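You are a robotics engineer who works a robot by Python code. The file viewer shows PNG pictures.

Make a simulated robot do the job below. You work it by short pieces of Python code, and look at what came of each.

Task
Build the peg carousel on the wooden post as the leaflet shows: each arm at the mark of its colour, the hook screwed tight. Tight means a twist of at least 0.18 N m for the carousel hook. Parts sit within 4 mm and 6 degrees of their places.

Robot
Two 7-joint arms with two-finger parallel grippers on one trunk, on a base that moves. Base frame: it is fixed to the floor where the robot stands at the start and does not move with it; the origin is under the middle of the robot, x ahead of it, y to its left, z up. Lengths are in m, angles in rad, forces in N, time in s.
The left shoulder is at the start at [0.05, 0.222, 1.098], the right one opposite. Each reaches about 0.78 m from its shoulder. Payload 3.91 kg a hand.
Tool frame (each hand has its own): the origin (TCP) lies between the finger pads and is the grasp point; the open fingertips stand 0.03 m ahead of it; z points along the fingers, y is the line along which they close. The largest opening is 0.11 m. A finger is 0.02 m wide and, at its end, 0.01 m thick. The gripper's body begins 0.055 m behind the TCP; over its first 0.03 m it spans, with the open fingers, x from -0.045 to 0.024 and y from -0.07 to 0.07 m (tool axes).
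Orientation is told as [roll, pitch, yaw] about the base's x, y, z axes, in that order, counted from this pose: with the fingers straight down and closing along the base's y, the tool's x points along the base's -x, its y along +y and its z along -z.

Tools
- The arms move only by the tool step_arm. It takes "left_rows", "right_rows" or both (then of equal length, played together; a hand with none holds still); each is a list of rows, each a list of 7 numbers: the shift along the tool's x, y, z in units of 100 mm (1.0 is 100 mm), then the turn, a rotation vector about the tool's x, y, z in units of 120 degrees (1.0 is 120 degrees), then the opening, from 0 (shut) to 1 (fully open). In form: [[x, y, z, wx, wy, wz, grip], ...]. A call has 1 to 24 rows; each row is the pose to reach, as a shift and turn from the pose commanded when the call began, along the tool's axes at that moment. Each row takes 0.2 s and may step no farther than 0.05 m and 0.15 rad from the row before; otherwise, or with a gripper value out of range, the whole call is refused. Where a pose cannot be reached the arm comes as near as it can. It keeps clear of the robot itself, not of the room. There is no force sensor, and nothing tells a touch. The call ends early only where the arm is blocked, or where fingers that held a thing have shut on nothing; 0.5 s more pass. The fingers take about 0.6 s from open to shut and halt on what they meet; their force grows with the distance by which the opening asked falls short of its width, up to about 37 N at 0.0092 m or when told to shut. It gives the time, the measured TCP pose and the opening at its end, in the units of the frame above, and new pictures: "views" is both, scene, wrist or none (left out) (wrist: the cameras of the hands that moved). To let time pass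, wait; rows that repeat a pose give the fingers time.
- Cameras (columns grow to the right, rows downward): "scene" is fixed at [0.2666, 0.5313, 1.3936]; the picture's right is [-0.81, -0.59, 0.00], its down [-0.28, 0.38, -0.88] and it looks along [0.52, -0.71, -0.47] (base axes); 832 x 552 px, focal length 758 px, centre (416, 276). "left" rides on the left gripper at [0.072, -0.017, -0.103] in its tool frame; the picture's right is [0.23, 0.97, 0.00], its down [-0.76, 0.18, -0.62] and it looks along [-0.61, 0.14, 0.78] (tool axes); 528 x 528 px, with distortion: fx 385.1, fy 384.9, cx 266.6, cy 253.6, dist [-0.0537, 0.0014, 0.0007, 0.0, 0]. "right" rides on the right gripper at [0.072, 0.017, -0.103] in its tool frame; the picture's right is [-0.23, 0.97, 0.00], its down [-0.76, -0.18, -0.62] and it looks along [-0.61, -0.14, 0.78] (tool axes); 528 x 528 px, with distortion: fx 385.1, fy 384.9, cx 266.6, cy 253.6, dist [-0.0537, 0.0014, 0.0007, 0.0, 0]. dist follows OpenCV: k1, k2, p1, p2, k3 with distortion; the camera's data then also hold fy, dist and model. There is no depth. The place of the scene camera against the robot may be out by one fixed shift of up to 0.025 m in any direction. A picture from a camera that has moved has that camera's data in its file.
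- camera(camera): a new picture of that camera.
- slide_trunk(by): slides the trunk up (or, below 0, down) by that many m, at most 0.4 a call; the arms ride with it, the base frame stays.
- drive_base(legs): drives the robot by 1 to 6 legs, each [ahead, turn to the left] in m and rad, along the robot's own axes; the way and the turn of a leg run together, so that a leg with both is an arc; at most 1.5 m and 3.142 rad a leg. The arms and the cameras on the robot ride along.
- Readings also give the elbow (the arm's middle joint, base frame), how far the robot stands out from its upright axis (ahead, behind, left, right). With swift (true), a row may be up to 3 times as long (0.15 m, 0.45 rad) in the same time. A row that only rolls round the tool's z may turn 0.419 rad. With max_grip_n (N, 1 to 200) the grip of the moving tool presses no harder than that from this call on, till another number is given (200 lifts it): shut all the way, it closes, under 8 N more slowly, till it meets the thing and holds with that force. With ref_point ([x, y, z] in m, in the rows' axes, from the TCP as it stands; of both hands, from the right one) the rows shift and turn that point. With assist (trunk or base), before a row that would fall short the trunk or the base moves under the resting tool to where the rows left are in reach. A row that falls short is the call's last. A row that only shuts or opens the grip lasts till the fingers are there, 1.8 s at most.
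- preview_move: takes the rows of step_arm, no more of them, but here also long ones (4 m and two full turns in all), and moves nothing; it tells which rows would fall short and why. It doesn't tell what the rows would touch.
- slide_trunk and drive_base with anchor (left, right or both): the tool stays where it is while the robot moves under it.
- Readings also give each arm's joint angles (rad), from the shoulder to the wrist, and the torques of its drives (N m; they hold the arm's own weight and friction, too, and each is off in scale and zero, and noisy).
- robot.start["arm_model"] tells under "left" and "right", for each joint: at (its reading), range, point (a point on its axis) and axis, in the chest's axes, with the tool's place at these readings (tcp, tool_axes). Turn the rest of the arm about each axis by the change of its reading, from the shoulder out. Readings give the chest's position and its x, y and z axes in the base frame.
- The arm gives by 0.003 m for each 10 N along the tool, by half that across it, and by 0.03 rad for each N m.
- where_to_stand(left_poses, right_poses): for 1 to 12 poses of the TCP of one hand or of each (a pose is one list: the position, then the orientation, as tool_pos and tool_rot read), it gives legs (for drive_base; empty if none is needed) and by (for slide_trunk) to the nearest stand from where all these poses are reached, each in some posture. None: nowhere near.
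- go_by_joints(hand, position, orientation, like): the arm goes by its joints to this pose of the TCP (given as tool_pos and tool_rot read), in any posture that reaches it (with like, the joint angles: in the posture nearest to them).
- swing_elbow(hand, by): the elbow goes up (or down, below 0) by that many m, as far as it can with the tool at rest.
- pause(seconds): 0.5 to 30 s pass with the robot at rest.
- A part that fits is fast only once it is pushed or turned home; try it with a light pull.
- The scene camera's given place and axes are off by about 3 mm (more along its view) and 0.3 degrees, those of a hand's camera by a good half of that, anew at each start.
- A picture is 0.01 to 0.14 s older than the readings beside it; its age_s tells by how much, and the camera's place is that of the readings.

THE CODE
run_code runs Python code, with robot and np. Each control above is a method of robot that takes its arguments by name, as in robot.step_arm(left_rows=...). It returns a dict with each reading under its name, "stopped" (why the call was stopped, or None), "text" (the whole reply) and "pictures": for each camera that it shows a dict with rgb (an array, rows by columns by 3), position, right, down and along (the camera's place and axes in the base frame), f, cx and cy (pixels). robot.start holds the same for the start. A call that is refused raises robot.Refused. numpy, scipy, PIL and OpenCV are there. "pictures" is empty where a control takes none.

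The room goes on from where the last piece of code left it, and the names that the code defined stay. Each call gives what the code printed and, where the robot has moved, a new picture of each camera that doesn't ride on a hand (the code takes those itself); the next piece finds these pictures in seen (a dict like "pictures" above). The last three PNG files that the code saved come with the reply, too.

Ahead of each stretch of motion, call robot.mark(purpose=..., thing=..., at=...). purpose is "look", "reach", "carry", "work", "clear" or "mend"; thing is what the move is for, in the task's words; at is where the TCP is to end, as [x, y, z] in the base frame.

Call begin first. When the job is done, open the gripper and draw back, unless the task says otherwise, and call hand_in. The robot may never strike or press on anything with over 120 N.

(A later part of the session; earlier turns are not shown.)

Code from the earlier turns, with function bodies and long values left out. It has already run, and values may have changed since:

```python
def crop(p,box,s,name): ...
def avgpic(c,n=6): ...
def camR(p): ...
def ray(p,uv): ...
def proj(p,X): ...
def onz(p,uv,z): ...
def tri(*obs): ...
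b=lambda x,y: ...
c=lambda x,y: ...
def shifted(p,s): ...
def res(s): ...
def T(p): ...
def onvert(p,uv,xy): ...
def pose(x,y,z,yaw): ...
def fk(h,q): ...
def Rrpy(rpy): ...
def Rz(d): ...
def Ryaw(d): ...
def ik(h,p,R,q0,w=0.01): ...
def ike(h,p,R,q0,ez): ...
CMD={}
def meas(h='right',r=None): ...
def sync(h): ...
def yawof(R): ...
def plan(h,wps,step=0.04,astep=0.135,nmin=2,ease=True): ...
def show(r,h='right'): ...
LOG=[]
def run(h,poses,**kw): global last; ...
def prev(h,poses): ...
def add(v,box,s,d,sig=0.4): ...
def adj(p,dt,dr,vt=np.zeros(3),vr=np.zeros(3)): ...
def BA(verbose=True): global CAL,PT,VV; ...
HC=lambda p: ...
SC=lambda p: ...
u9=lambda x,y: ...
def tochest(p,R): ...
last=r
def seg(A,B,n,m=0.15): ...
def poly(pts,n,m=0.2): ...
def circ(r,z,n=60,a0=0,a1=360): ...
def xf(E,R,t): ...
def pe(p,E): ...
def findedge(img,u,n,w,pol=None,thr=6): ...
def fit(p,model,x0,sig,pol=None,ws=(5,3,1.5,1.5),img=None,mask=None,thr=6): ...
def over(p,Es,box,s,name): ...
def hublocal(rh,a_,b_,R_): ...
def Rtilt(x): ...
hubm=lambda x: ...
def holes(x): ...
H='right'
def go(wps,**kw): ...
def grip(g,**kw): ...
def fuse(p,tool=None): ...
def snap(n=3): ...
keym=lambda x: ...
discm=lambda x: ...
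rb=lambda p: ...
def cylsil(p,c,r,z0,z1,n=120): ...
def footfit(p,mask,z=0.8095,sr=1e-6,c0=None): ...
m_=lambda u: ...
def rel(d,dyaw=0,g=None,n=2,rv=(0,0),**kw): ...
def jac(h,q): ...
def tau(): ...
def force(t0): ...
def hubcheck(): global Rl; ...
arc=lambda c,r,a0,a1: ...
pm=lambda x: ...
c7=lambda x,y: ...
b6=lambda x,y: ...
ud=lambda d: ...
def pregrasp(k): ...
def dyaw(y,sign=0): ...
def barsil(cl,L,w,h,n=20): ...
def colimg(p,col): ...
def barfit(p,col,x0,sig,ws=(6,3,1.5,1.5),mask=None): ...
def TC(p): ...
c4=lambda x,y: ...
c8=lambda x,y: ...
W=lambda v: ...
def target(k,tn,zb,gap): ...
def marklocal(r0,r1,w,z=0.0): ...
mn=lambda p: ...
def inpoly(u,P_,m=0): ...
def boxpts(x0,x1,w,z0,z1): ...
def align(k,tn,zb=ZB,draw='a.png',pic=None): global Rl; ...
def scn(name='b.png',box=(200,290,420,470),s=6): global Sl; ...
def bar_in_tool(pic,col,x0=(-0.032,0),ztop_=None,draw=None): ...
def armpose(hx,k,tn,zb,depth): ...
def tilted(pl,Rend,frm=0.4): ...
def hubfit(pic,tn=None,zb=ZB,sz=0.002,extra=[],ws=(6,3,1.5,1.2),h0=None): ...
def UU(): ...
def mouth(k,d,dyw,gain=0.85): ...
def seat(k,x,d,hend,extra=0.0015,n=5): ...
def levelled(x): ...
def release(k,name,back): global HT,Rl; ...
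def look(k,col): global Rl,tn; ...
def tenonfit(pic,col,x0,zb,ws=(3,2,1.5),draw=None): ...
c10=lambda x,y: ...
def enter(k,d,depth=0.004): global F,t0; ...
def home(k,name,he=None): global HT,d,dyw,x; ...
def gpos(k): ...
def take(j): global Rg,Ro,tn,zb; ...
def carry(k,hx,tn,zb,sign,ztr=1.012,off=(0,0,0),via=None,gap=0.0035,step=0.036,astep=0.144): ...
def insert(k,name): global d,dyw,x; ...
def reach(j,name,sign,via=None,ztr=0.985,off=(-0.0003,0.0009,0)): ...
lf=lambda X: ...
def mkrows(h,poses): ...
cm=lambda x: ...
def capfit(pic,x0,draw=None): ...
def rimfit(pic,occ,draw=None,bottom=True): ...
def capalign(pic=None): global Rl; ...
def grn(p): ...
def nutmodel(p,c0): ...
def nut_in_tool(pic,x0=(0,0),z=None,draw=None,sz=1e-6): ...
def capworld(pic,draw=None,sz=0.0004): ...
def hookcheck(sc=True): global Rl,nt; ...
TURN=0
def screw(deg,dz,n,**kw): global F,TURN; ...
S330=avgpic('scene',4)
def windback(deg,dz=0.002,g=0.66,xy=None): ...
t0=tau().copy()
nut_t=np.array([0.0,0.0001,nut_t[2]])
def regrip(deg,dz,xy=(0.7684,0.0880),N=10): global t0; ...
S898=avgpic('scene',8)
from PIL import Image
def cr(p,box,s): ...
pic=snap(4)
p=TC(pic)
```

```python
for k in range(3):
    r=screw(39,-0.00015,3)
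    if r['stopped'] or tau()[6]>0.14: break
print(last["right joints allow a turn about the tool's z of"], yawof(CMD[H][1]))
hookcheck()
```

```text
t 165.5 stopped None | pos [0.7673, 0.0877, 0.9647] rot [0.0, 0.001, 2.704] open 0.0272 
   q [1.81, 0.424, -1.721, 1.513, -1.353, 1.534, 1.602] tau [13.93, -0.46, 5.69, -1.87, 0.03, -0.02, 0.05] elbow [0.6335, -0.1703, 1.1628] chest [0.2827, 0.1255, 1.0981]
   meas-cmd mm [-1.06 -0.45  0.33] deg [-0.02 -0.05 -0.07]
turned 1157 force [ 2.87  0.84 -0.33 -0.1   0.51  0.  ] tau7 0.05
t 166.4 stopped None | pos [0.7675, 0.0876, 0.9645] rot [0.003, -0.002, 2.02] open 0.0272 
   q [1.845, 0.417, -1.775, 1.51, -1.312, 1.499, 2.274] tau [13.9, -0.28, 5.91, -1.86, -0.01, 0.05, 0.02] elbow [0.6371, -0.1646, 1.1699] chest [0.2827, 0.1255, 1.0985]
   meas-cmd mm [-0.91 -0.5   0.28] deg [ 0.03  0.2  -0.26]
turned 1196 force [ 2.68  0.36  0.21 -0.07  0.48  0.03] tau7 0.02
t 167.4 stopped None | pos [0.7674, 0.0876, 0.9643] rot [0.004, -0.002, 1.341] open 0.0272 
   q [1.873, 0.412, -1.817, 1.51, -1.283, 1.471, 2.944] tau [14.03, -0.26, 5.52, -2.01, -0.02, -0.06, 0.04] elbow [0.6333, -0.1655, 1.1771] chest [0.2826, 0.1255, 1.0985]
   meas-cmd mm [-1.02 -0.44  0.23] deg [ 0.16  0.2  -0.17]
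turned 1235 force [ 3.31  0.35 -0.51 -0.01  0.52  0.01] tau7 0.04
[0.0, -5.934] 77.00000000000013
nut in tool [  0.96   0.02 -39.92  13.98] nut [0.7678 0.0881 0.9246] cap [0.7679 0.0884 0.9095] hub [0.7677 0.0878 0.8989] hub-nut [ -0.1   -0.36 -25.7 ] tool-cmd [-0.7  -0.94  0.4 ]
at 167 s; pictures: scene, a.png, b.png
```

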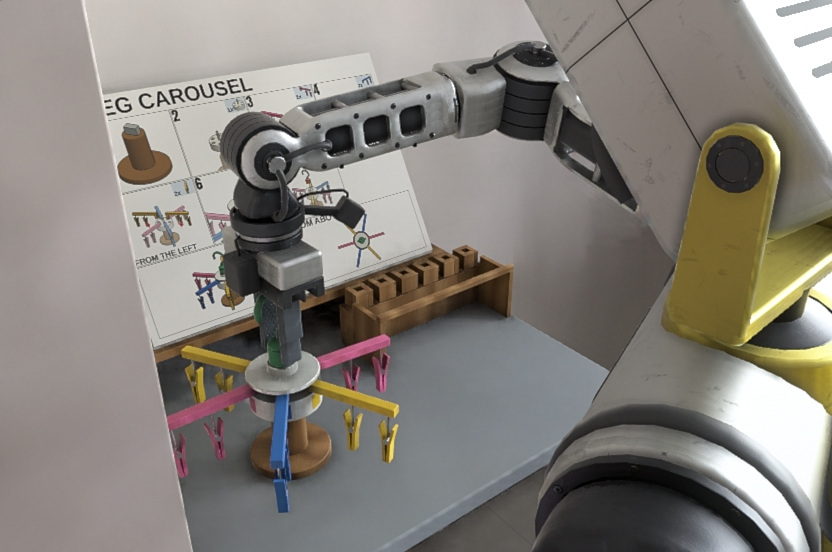

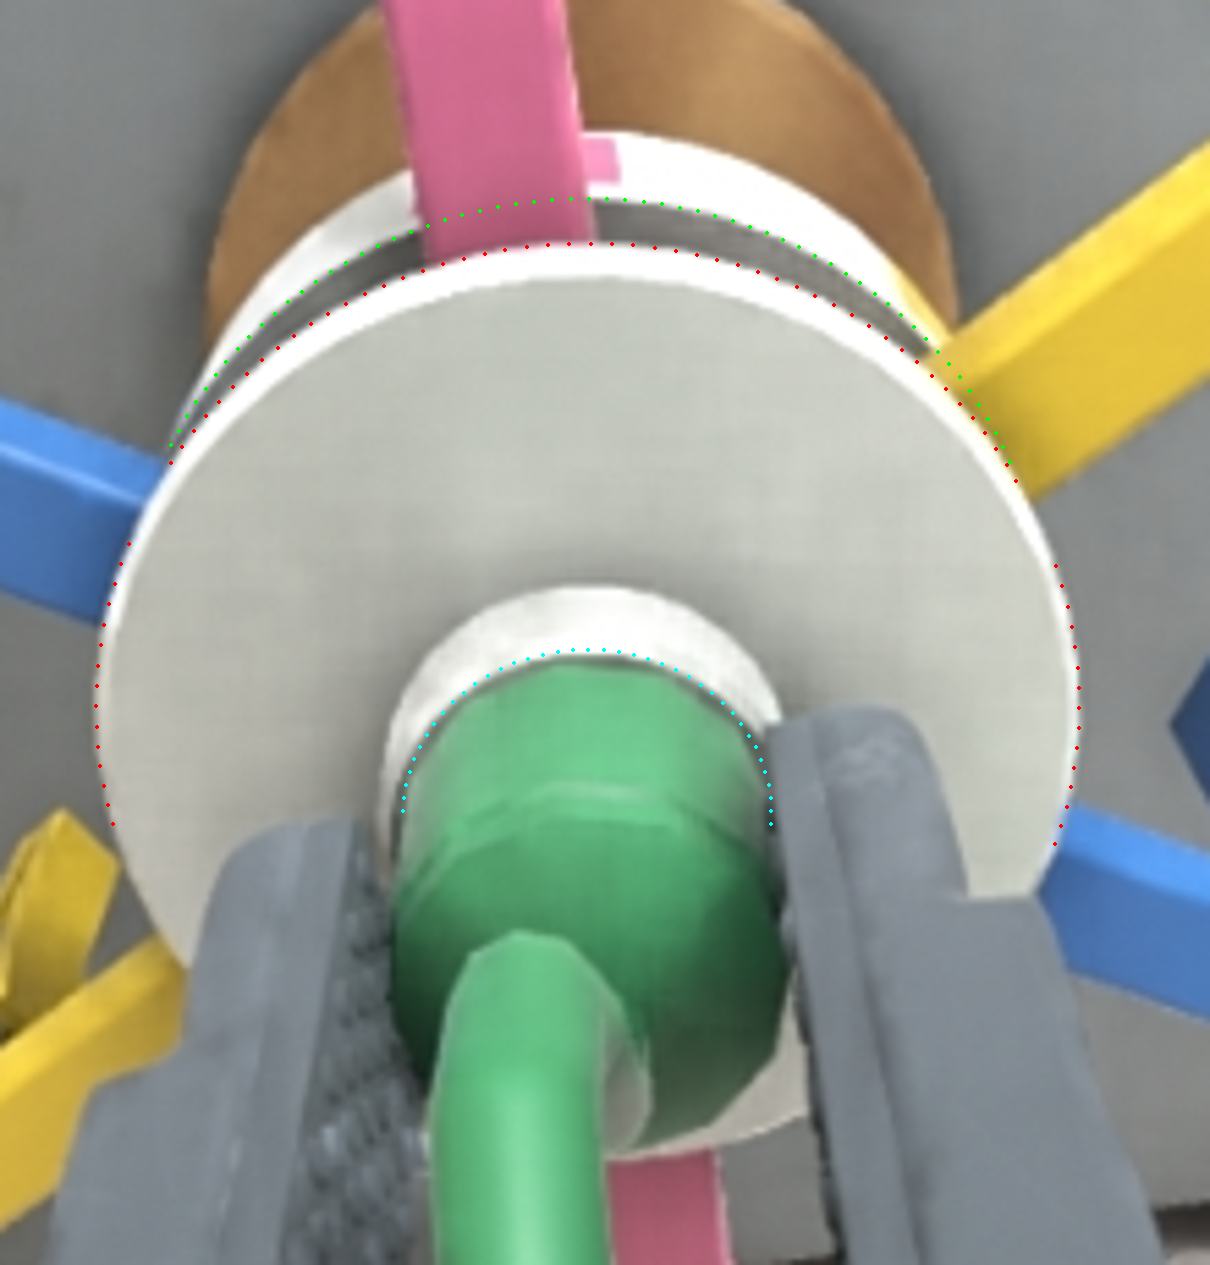

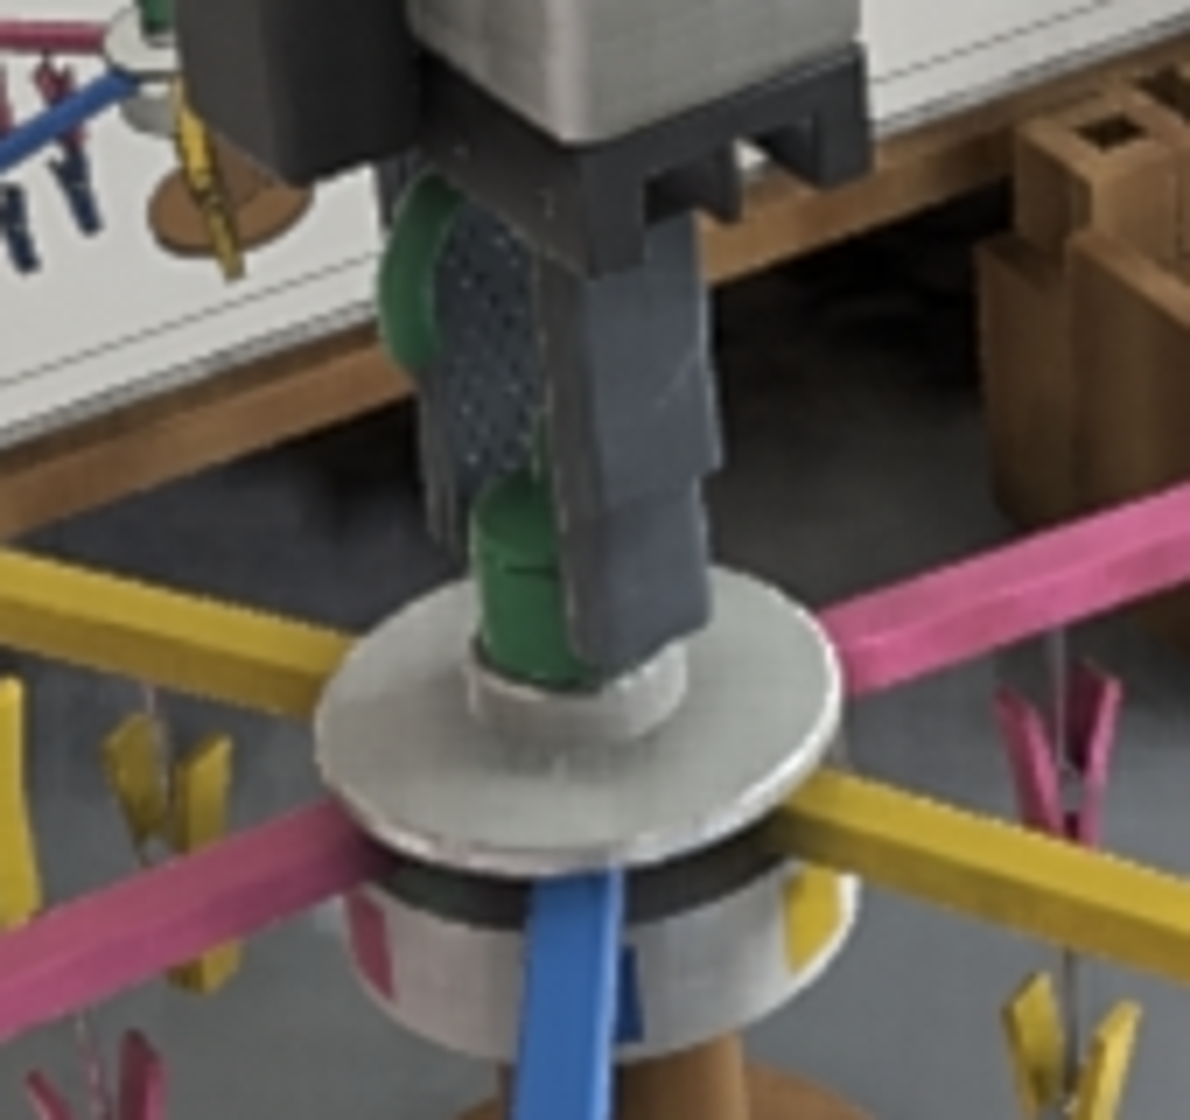

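```python
regrip(338,0.0008,xy=(0.7688,0.0880))
def bowx():
    p=robot.camera(camera='right')['pictures']['right'];a=p['rgb'][225:235,190:330].astype(float).mean(0)
    g=a[:,1]-0.5*(a[:,0]+a[:,2]);return p
robot.mark(purpose='work',thing='carousel hook, screwed tight',at=[0.7686,0.0878,0.964])
HIST=[]
P_start=snap(2)
for k in range(10):
    r=screw(30,-0.00015,2,views='wrist')
    HIST.append((TURN,tau()[6],r['right_opening'],r['pictures']['right']))
    if r['stopped'] or tau()[6]>0.13 or r['right_opening']>0.028: break
print(last["right joints allow a turn about the tool's z of"], yawof(CMD[H][1]))
hookcheck()
Image.fromarray(np.hstack([cr(p,(190,110,340,310),3) for p in [P_start]+[h[3] for h in HIST[-2:]]])).save('c.png')
```

```text
t 171.5 stopped None | pos [0.7679, 0.0871, 0.964] rot [0.005, -0.003, 0.966] open 0.0678 
   q [1.665, 0.433, -1.517, 1.51, -1.489, 1.665, -2.929] tau [13.6, 0.19, 6.09, -1.01, -0.06, 0.08, 0.04] elbow [0.6455, -0.1672, 1.1278] chest [0.2843, 0.1252, 1.0983]
   meas-cmd mm [-0.9  -0.9  -0.87] deg [0.3  0.14 0.35]
nut in tool [  0.15   0.71 -39.92  13.92] {'n': 50, 'N': 50, 'rms': 0.368}
t 174.7 stopped None | pos [0.7675, 0.0874, 0.9641] rot [0.001, -0.003, 0.959] open 0.027 
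   q [1.665, 0.433, -1.517, 1.511, -1.489, 1.665, -2.92] tau [13.56, 1.35, 6.25, -1.62, -0.35, 0.18, -0.02] elbow [0.6455, -0.1672, 1.1278] chest [0.2842, 0.1252, 1.0983]
   meas-cmd mm [-1.3  -0.6  -0.77] deg [ 0.17 -0.05 -0.05]
t 175.6 stopped None | pos [0.7674, 0.0873, 0.964] rot [0.001, -0.004, 0.436] open 0.027 
   q [1.686, 0.433, -1.546, 1.511, -1.471, 1.646, -2.398] tau [12.73, 1.88, 5.44, -1.87, -0.38, 0.22, 0.07] elbow [0.6406, -0.1722, 1.1281] chest [0.284, 0.1254, 1.098]
   meas-cmd mm [-1.36 -0.67 -0.72] deg [ 0.15 -0.18 -0.02]
turned 1265 force [ 2.07 -2.9  -1.78  0.3   0.15 -0.03] tau7 0.07
t 176.4 stopped None | pos [0.7674, 0.087, 0.964] rot [0.002, -0.001, -0.088] open 0.0269 
   q [1.691, 0.435, -1.553, 1.513, -1.466, 1.642, -1.874] tau [13.6, 1.55, 6.0, -1.79, -0.38, 0.28, 0.04] elbow [0.6397, -0.1701, 1.1343] chest [0.2842, 0.1254, 1.098]
   meas-cmd mm [-1.31 -0.96 -0.57] deg [ 0.11 -0.07 -0.04]
turned 1295 force [ 1.87 -2.41  0.25  0.16  0.13 -0.  ] tau7 0.04
t 177.2 stopped None | pos [0.7689, 0.087, 0.9653] rot [0.002, 0.002, -0.614] open 0.0269 
   q [1.707, 0.435, -1.578, 1.511, -1.449, 1.625, -1.349] tau [14.27, 0.13, 6.03, -1.26, -0.24, 0.0, 0.05] elbow [0.6405, -0.1723, 1.1364] chest [0.2842, 0.1252, 1.0986]
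   meas-cmd mm [ 0.24 -0.98  0.88] deg [ 0.16  0.03 -0.18]
turned 1325 force [ 1.09  0.46  0.36 -0.11 -0.01 -0.01] tau7 0.05
t 178.0 stopped None | pos [0.7687, 0.0871, 0.9651] rot [-0.003, 0.001, -1.135] open 0.0269 
   q [1.714, 0.433, -1.588, 1.511, -1.442, 1.62, -0.829] tau [14.17, 0.03, 5.89, -1.09, -0.1, 0.02, 0.06] elbow [0.6398, -0.1704, 1.1403] chest [0.2843, 0.1252, 1.0986]
   meas-cmd mm [ 0.07 -0.92  0.83] deg [-0.02  0.18 -0.03]
turned 1355 force [ 0.41  0.45  0.06 -0.09 -0.   -0.02] tau7 0.06
t 178.8 stopped None | pos [0.7678, 0.0876, 0.9637] rot [-0.007, 0.0, -1.66] open 0.027 
   q [1.744, 0.428, -1.628, 1.504, -1.41, 1.597, -0.312] tau [14.41, -0.21, 6.23, -1.73, -0.25, -0.17, 0.04] elbow [0.6394, -0.1704, 1.1438] chest [0.2846, 0.1257, 1.0982]
   meas-cmd mm [-0.82 -0.47 -0.42] deg [ 0.04  0.4  -0.11]
turned 1385 force [ 3.02  1.77  0.71 -0.2   0.26 -0.  ] tau7 0.04
t 179.8 stopped None | pos [0.7677, 0.088, 0.9637] rot [0.0, -0.004, -2.18] open 0.0269 
   q [1.756, 0.426, -1.646, 1.506, -1.401, 1.588, 0.209] tau [13.73, 1.21, 6.11, -1.97, -0.37, 0.19, -0.04] elbow [0.6399, -0.1689, 1.1475] chest [0.2847, 0.1259, 1.0982]
   meas-cmd mm [-0.94 -0.11 -0.27] deg [-0.19  0.13  0.1 ]
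turned 1415 force [ 2.93 -1.52  0.63  0.08  0.3   0.08] tau7 -0.04
t 180.6 stopped None | pos [0.768, 0.0878, 0.9636] rot [0.0, -0.002, -2.706] open 0.027 
   q [1.768, 0.426, -1.662, 1.504, -1.388, 1.576, 0.73] tau [14.59, 0.54, 5.83, -2.62, -0.68, 0.05, 0.17] elbow [0.6416, -0.1683, 1.151] chest [0.2844, 0.1258, 1.0982]
   meas-cmd mm [-0.68 -0.35 -0.22] deg [-0.05  0.1  -0.04]
turned 1445 force [ 5.35  0.71  0.73 -0.36  0.38 -0.13] tau7 0.17
[2.269, -3.665] -154.9999999999998
nut in tool [  0.32  -0.03 -39.92  13.92] nut [0.7681 0.0877 0.9246] cap [0.7684 0.0883 0.9086] hub [0.7679 0.0876 0.8978] hub-nut [ -0.21  -0.05 -26.77] tool-cmd [-0.15 -0.33  0.67]
at 181 s; pictures: scene, a.png, b.png, c.png
```

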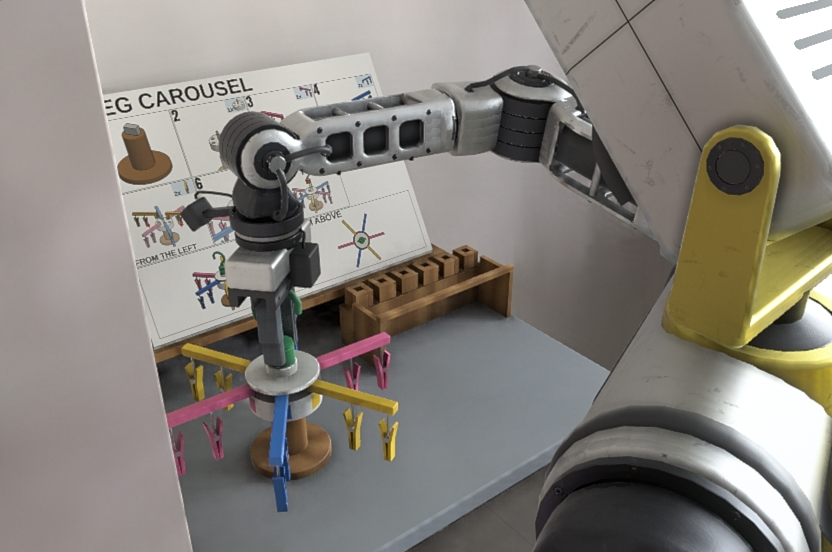

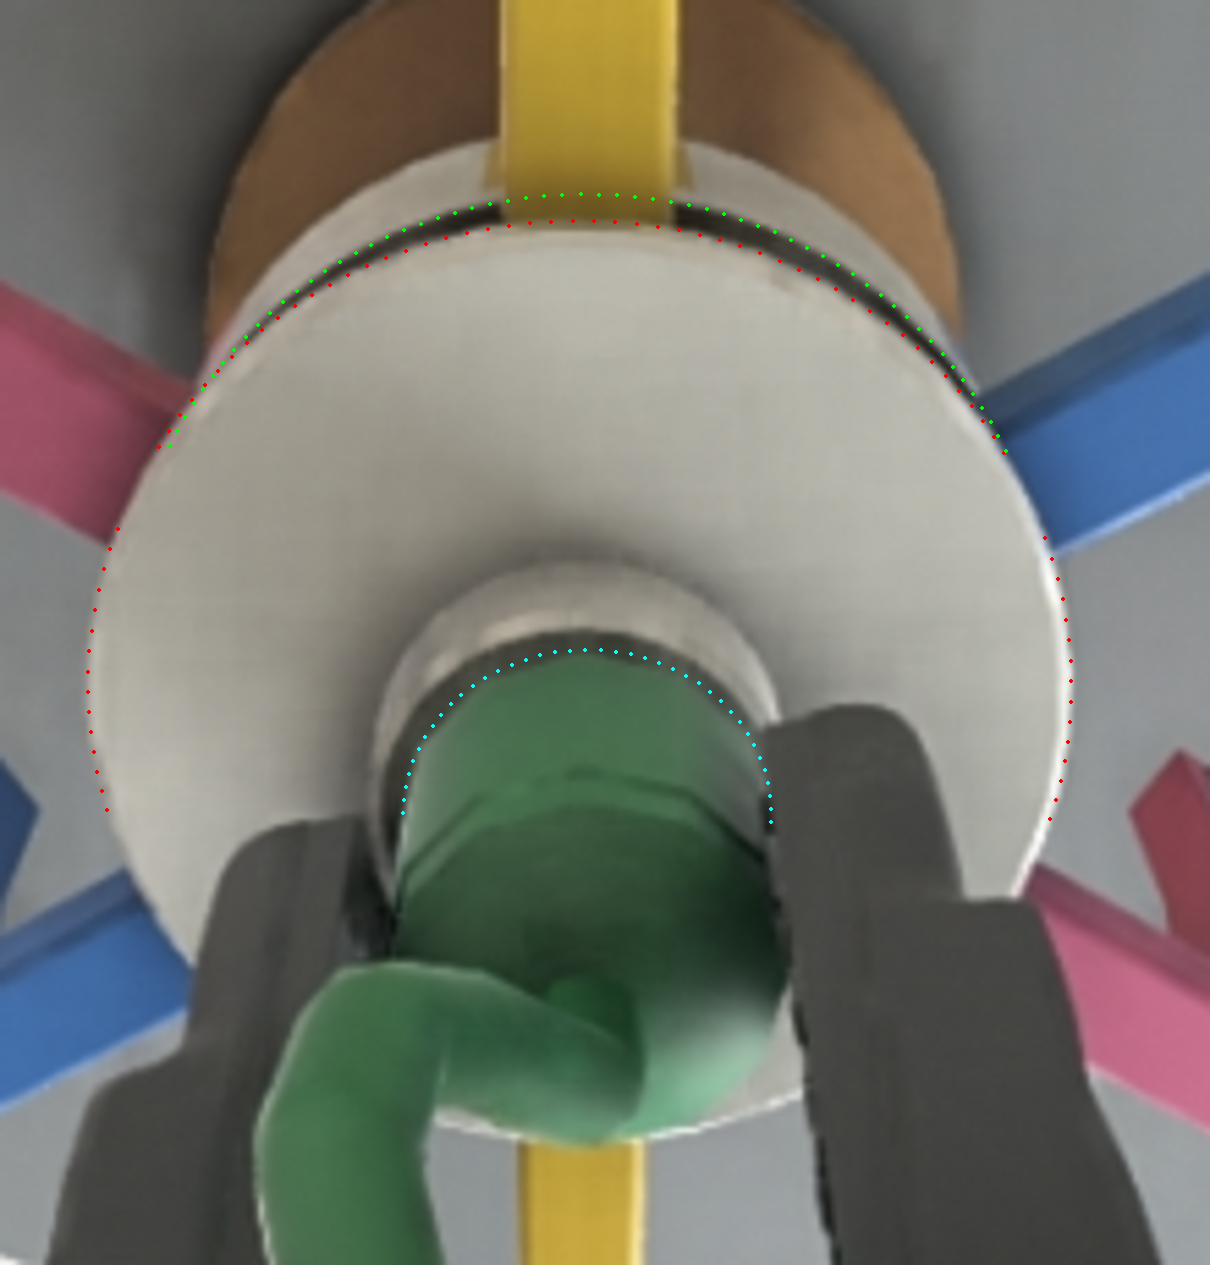

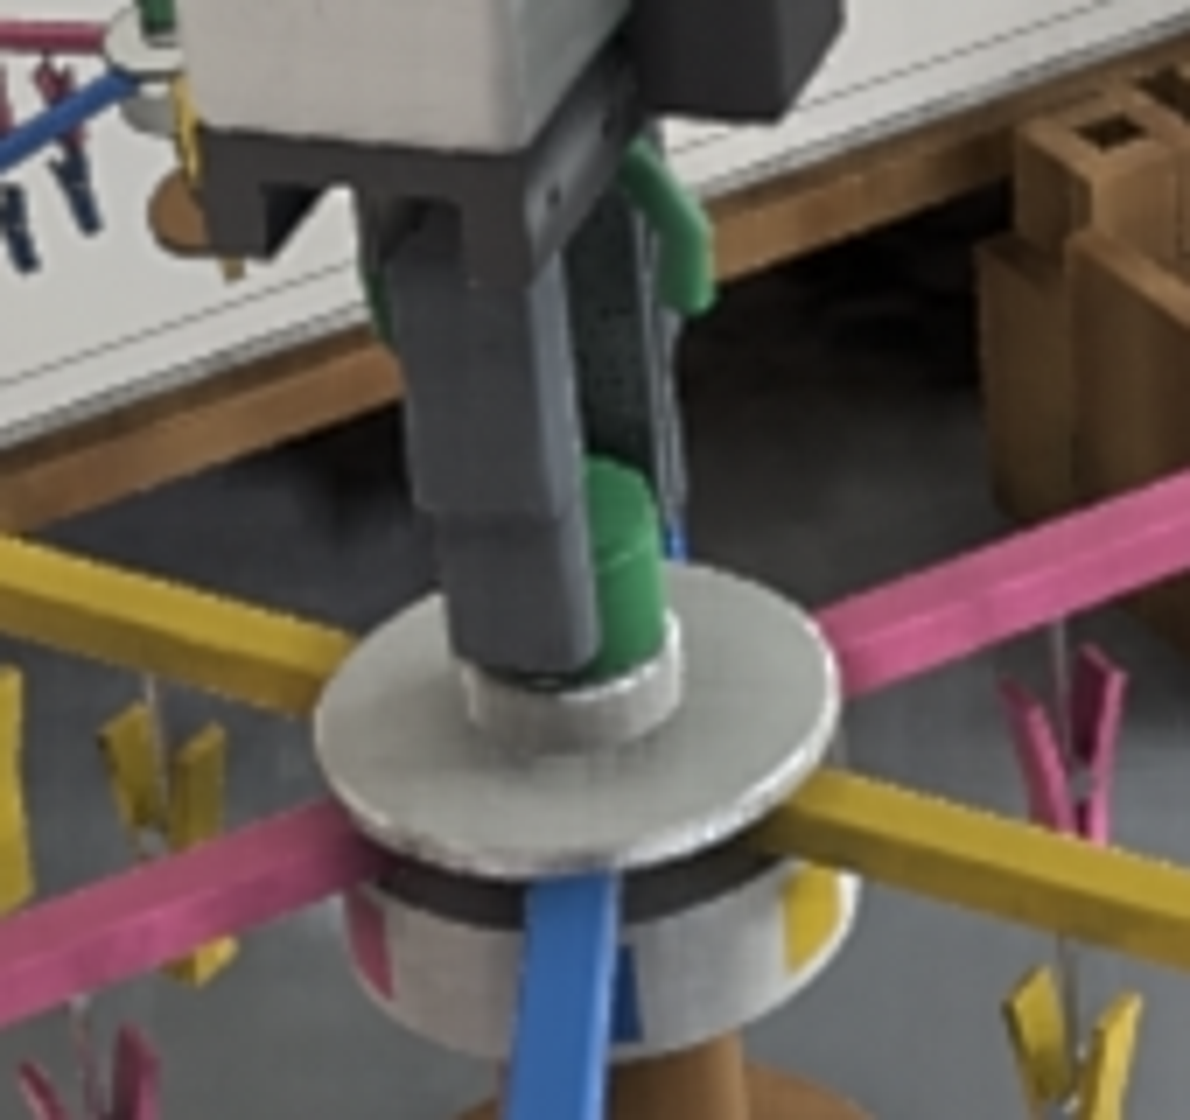

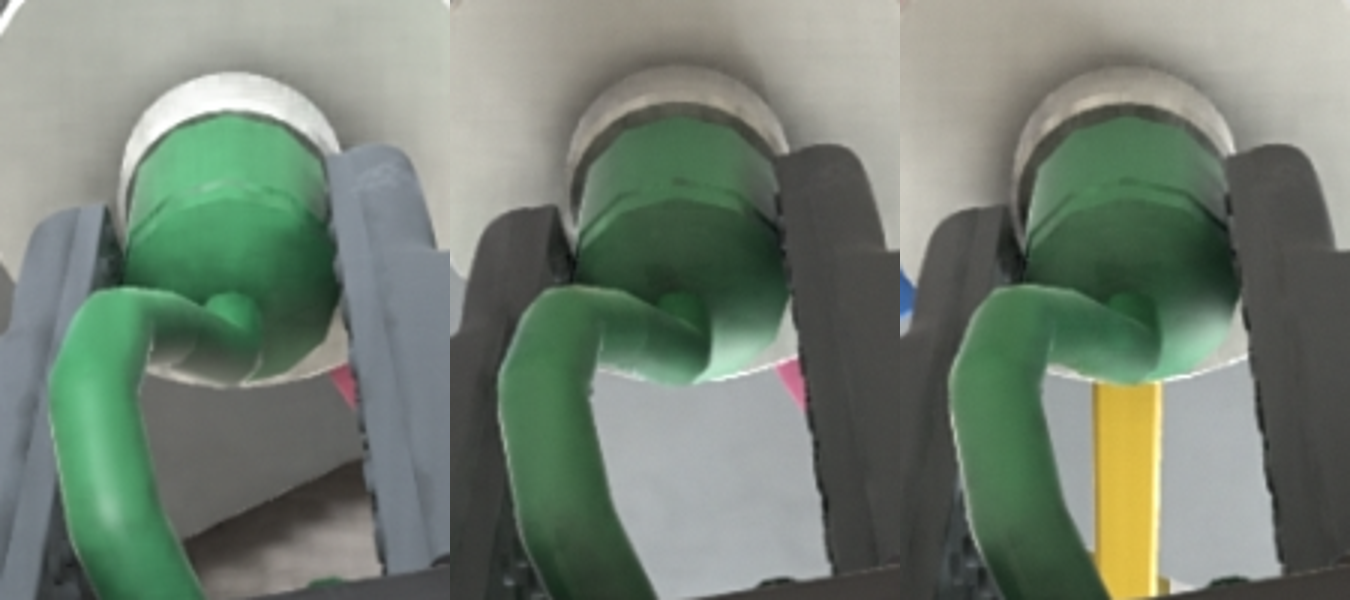

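```python
v=[]
for k in range(8):
    r=robot.camera(camera='right')
    if 'right_joint torques' in r: v.append(r['right_joint torques'])
print(list(r.keys()));print(np.array(v))
print([ (round(l[2]['time_s'],1), l[2]['right_joint torques'][6]) for l in LOG[-45:]])
```

```text
['stopped', 'text', 'taken', 'pictures']
[]
[(97.2, 0.04), (97.8, -0.02), (99.2, -0.01), (104.5, -0.01), (105.4, 0.05), (106.1, 0.03), (107.4, -0.02), (108.1, 0.06), (111.6, 0.04), (112.1, -0.02), (115.5, -0.01), (116.2, 0.0), (117.0, 0.06), (118.1, -0.04), (118.8, 0.03), (121.2, 0.05), (122.6, 0.02), (123.5, -0.04), (126.3, 0.04), (127.1, -0.03), (127.5, -0.01), (130.2, 0.07), (132.5, 0.03), (136.7, 0.06), (140.0, 0.0), (143.0, 0.03), (144.9, 0.08), (148.0, 0.0), (150.9, 0.01), (154.1, 0.04), (158.2, 0.06), (161.4, 0.01), (164.6, 0.06), (165.5, 0.05), (166.4, 0.02), (167.4, 0.04), (171.5, 0.04), (174.7, -0.02), (175.6, 0.07), (176.4, 0.04), (177.2, 0.05), (178.0, 0.06), (178.8, 0.04), (179.8, -0.04), (180.6, 0.17)]
at 181 s; pictures: none, as the robot has not moved
```

```python
r=screw(9,-0.00005,2,views='wrist',max_grip_n=14)
HIST.append((TURN,tau()[6],r['right_opening'],r['pictures']['right']))
Image.fromarray(np.hstack([cr(h[3],(160,20,370,310),3) for h in HIST[-2:]])).save('c.png')
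scn(box=(150,270,420,530),s=4)
```

```text
t 181.3 stopped None | pos [0.7682, 0.0876, 0.9637] rot [-0.004, 0.0, -2.857] open 0.0269 
   q [1.772, 0.429, -1.667, 1.51, -1.386, 1.567, 0.881] tau [14.1, 0.92, 5.62, -2.51, -0.62, 0.35, 0.2] elbow [0.6384, -0.1672, 1.1507] chest [0.2847, 0.1259, 1.0982]
   meas-cmd mm [-0.49 -0.55 -0.07] deg [0.22 0.06 0.31]
turned 1454 force [ 4.38 -0.58  0.49 -0.34  0.38 -0.16] tau7 0.2
at 181 s; pictures: scene, c.png, b.png
```

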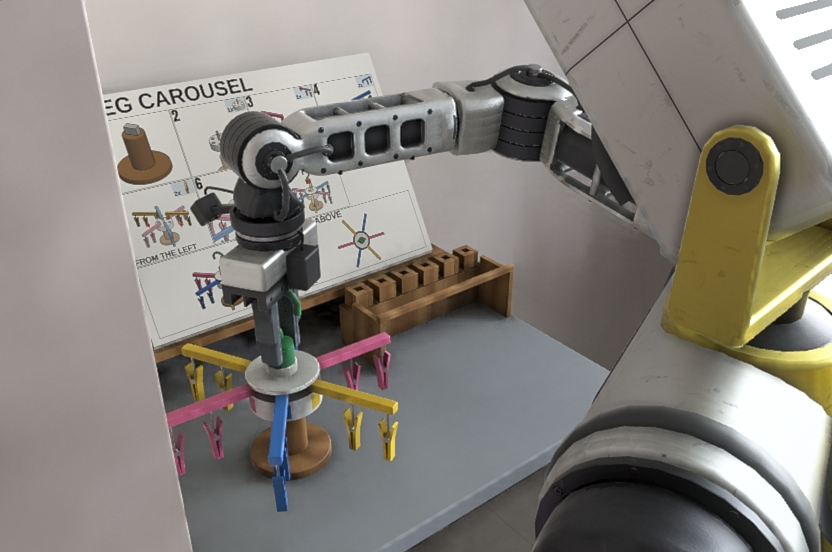

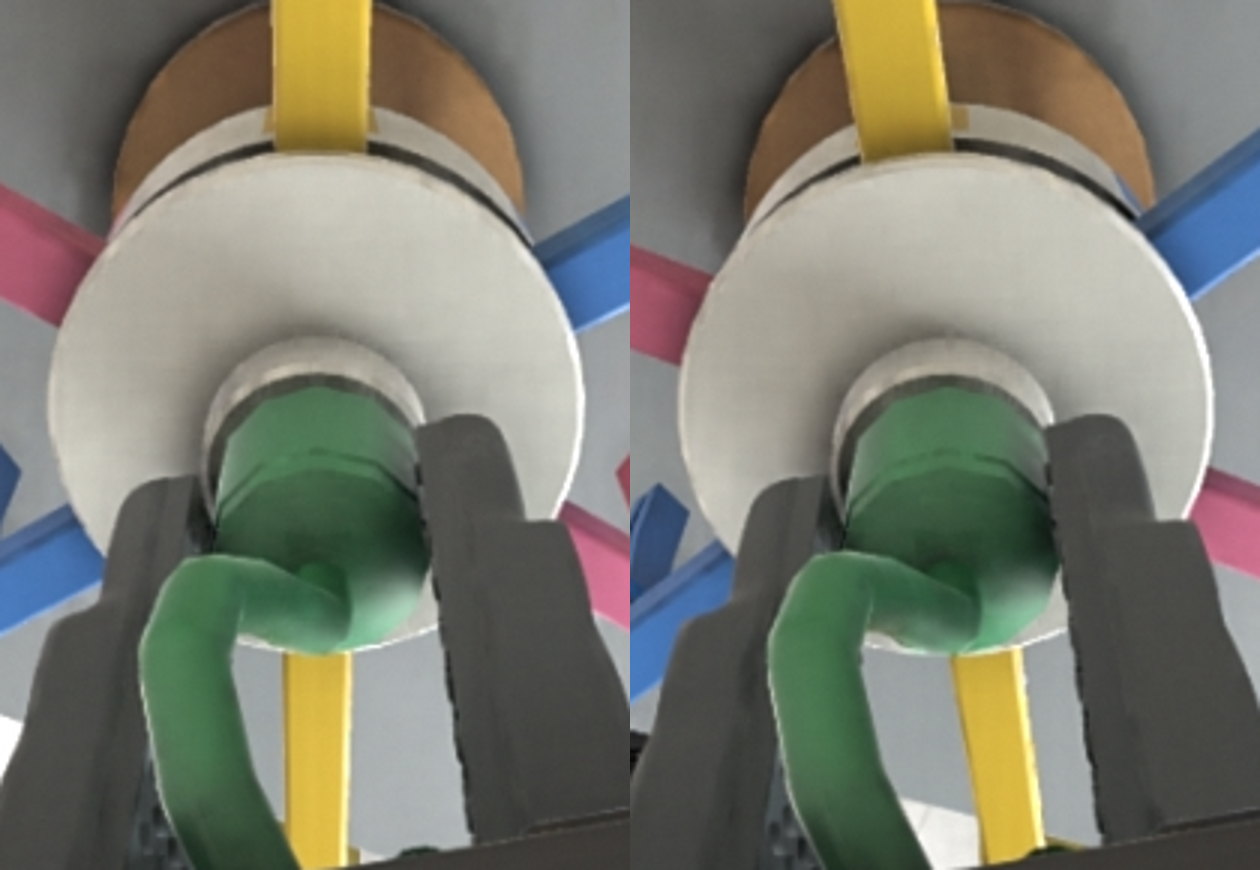

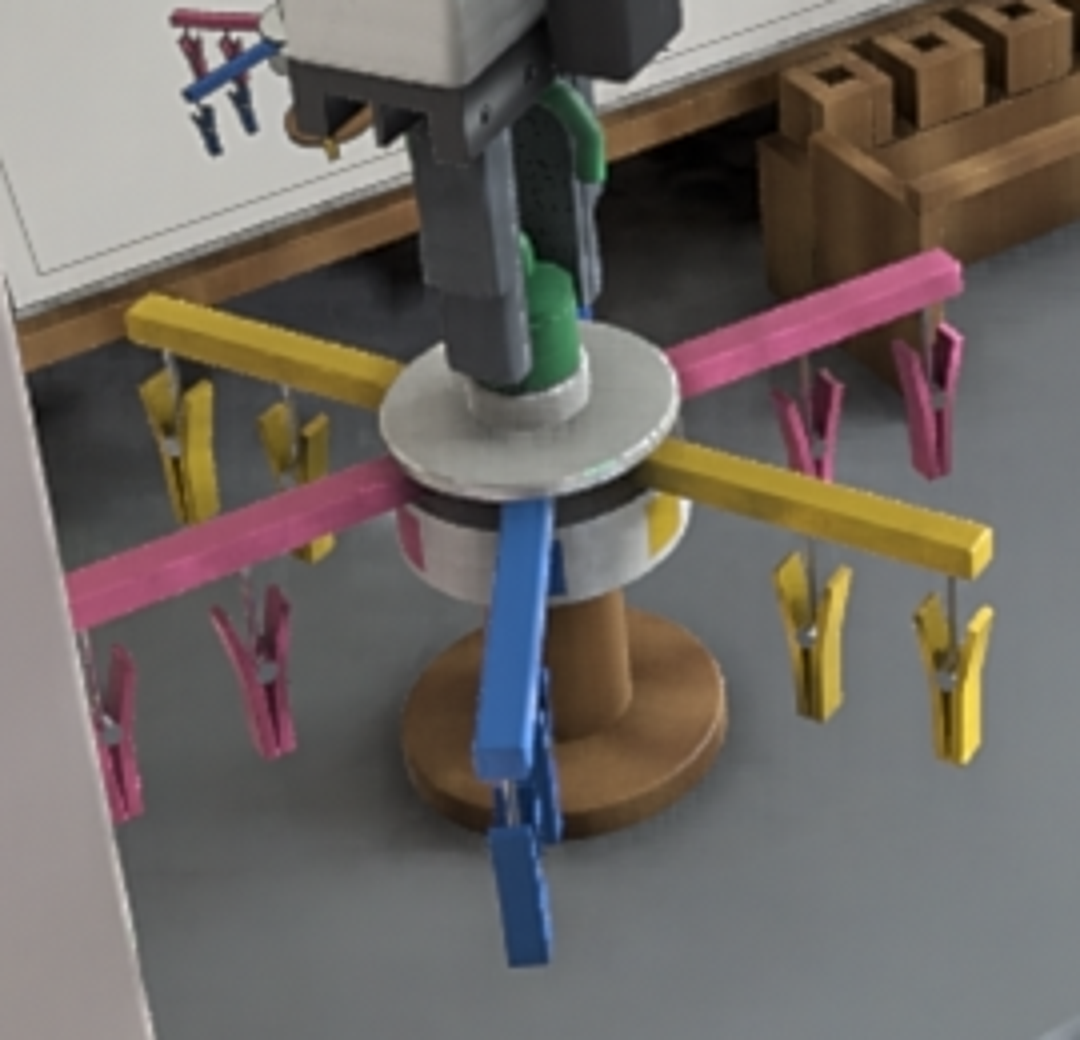

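```python
r=screw(13,-0.00005,2,views='wrist')
HIST.append((TURN,tau()[6],r['right_opening'],r['pictures']['right']))
Image.fromarray(np.hstack([cr(h[3],(160,20,370,310),3) for h in HIST[-2:]])).save('c.png')
scn(box=(150,270,420,530),s=4)
```

```text
t 182.1 stopped None | pos [0.7681, 0.0875, 0.9635] rot [-0.001, 0.001, -3.088] open 0.027 
   q [1.785, 0.428, -1.689, 1.511, -1.375, 1.552, 1.112] tau [12.35, 0.95, 5.35, -1.82, -0.09, 0.05, 0.26] elbow [0.6362, -0.1701, 1.155] chest [0.284, 0.1246, 1.0978]
   meas-cmd mm [-0.61 -0.66 -0.22] deg [ 0.06 -0.05  0.07]
turned 1467 force [ 2.16 -0.57 -2.3   0.13  0.34 -0.22] tau7 0.26
at 182 s; pictures: scene, c.png, b.png
```

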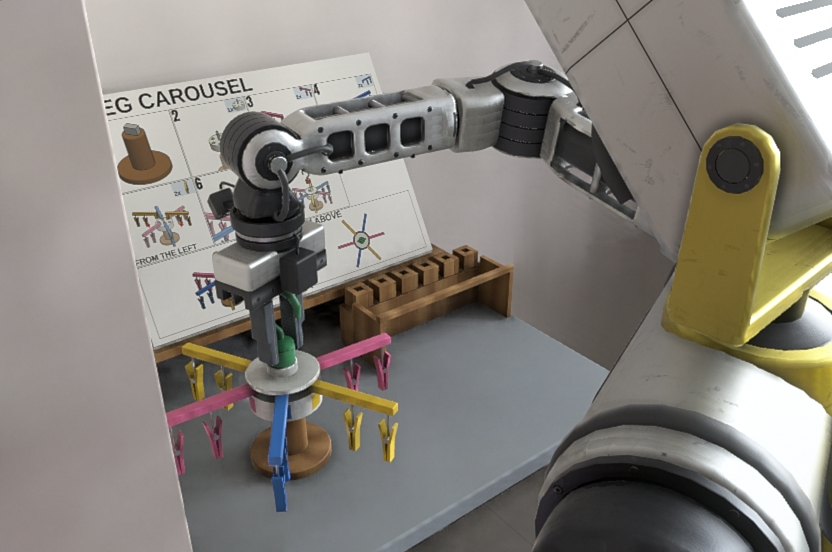

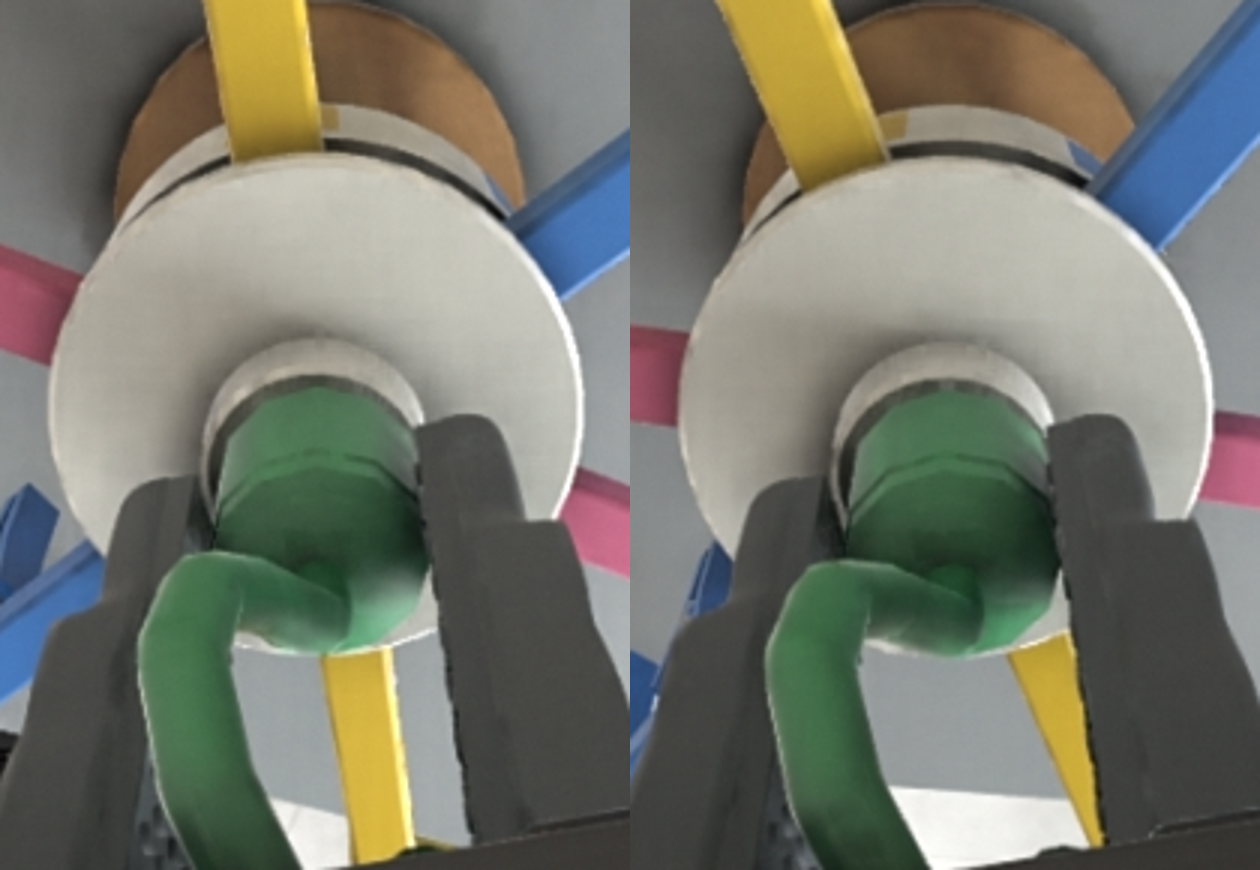

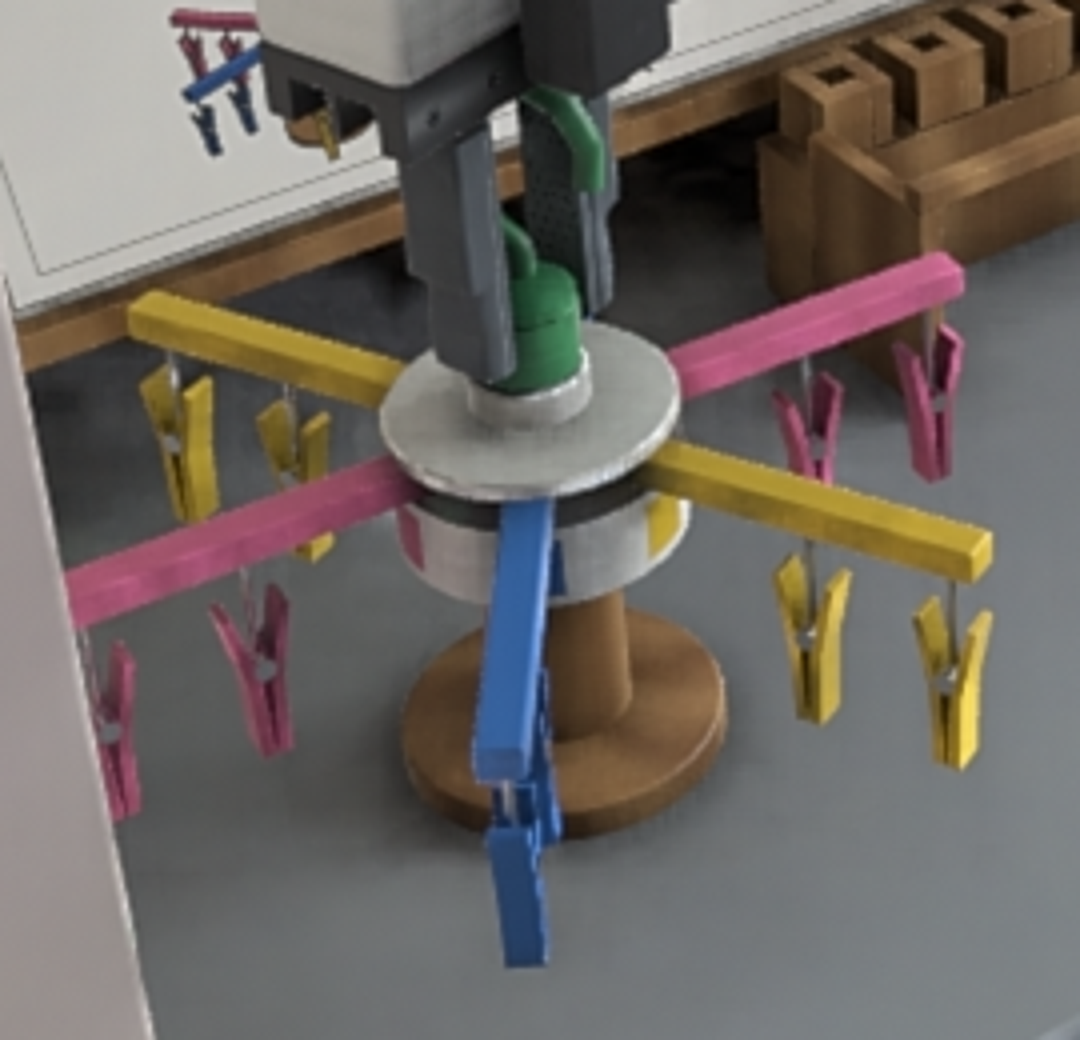

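```python
r=screw(14,-0.00005,2,views='wrist',max_grip_n=18)
HIST.append((TURN,tau()[6],r['right_opening'],r['pictures']['right']))
Image.fromarray(np.hstack([cr(h[3],(160,20,370,310),3) for h in HIST[-2:]])).save('c.png')
scn(box=(150,270,420,530),s=4)
```

```text
t 182.8 stopped None | pos [0.7678, 0.0875, 0.9635] rot [-0.001, 0.001, 2.96] open 0.0271 
   q [1.792, 0.428, -1.7, 1.513, -1.368, 1.546, 1.347] tau [14.24, 0.24, 5.62, -1.73, -0.03, 0.02, 0.29] elbow [0.6369, -0.1691, 1.1574] chest [0.2841, 0.1246, 1.0977]
   meas-cmd mm [-0.94 -0.66 -0.17] deg [ 0.05 -0.07  0.6 ]
turned 1481 force [ 1.75  0.6  -0.07 -0.11  0.27 -0.25] tau7 0.29
at 183 s; pictures: scene, c.png, b.png
```

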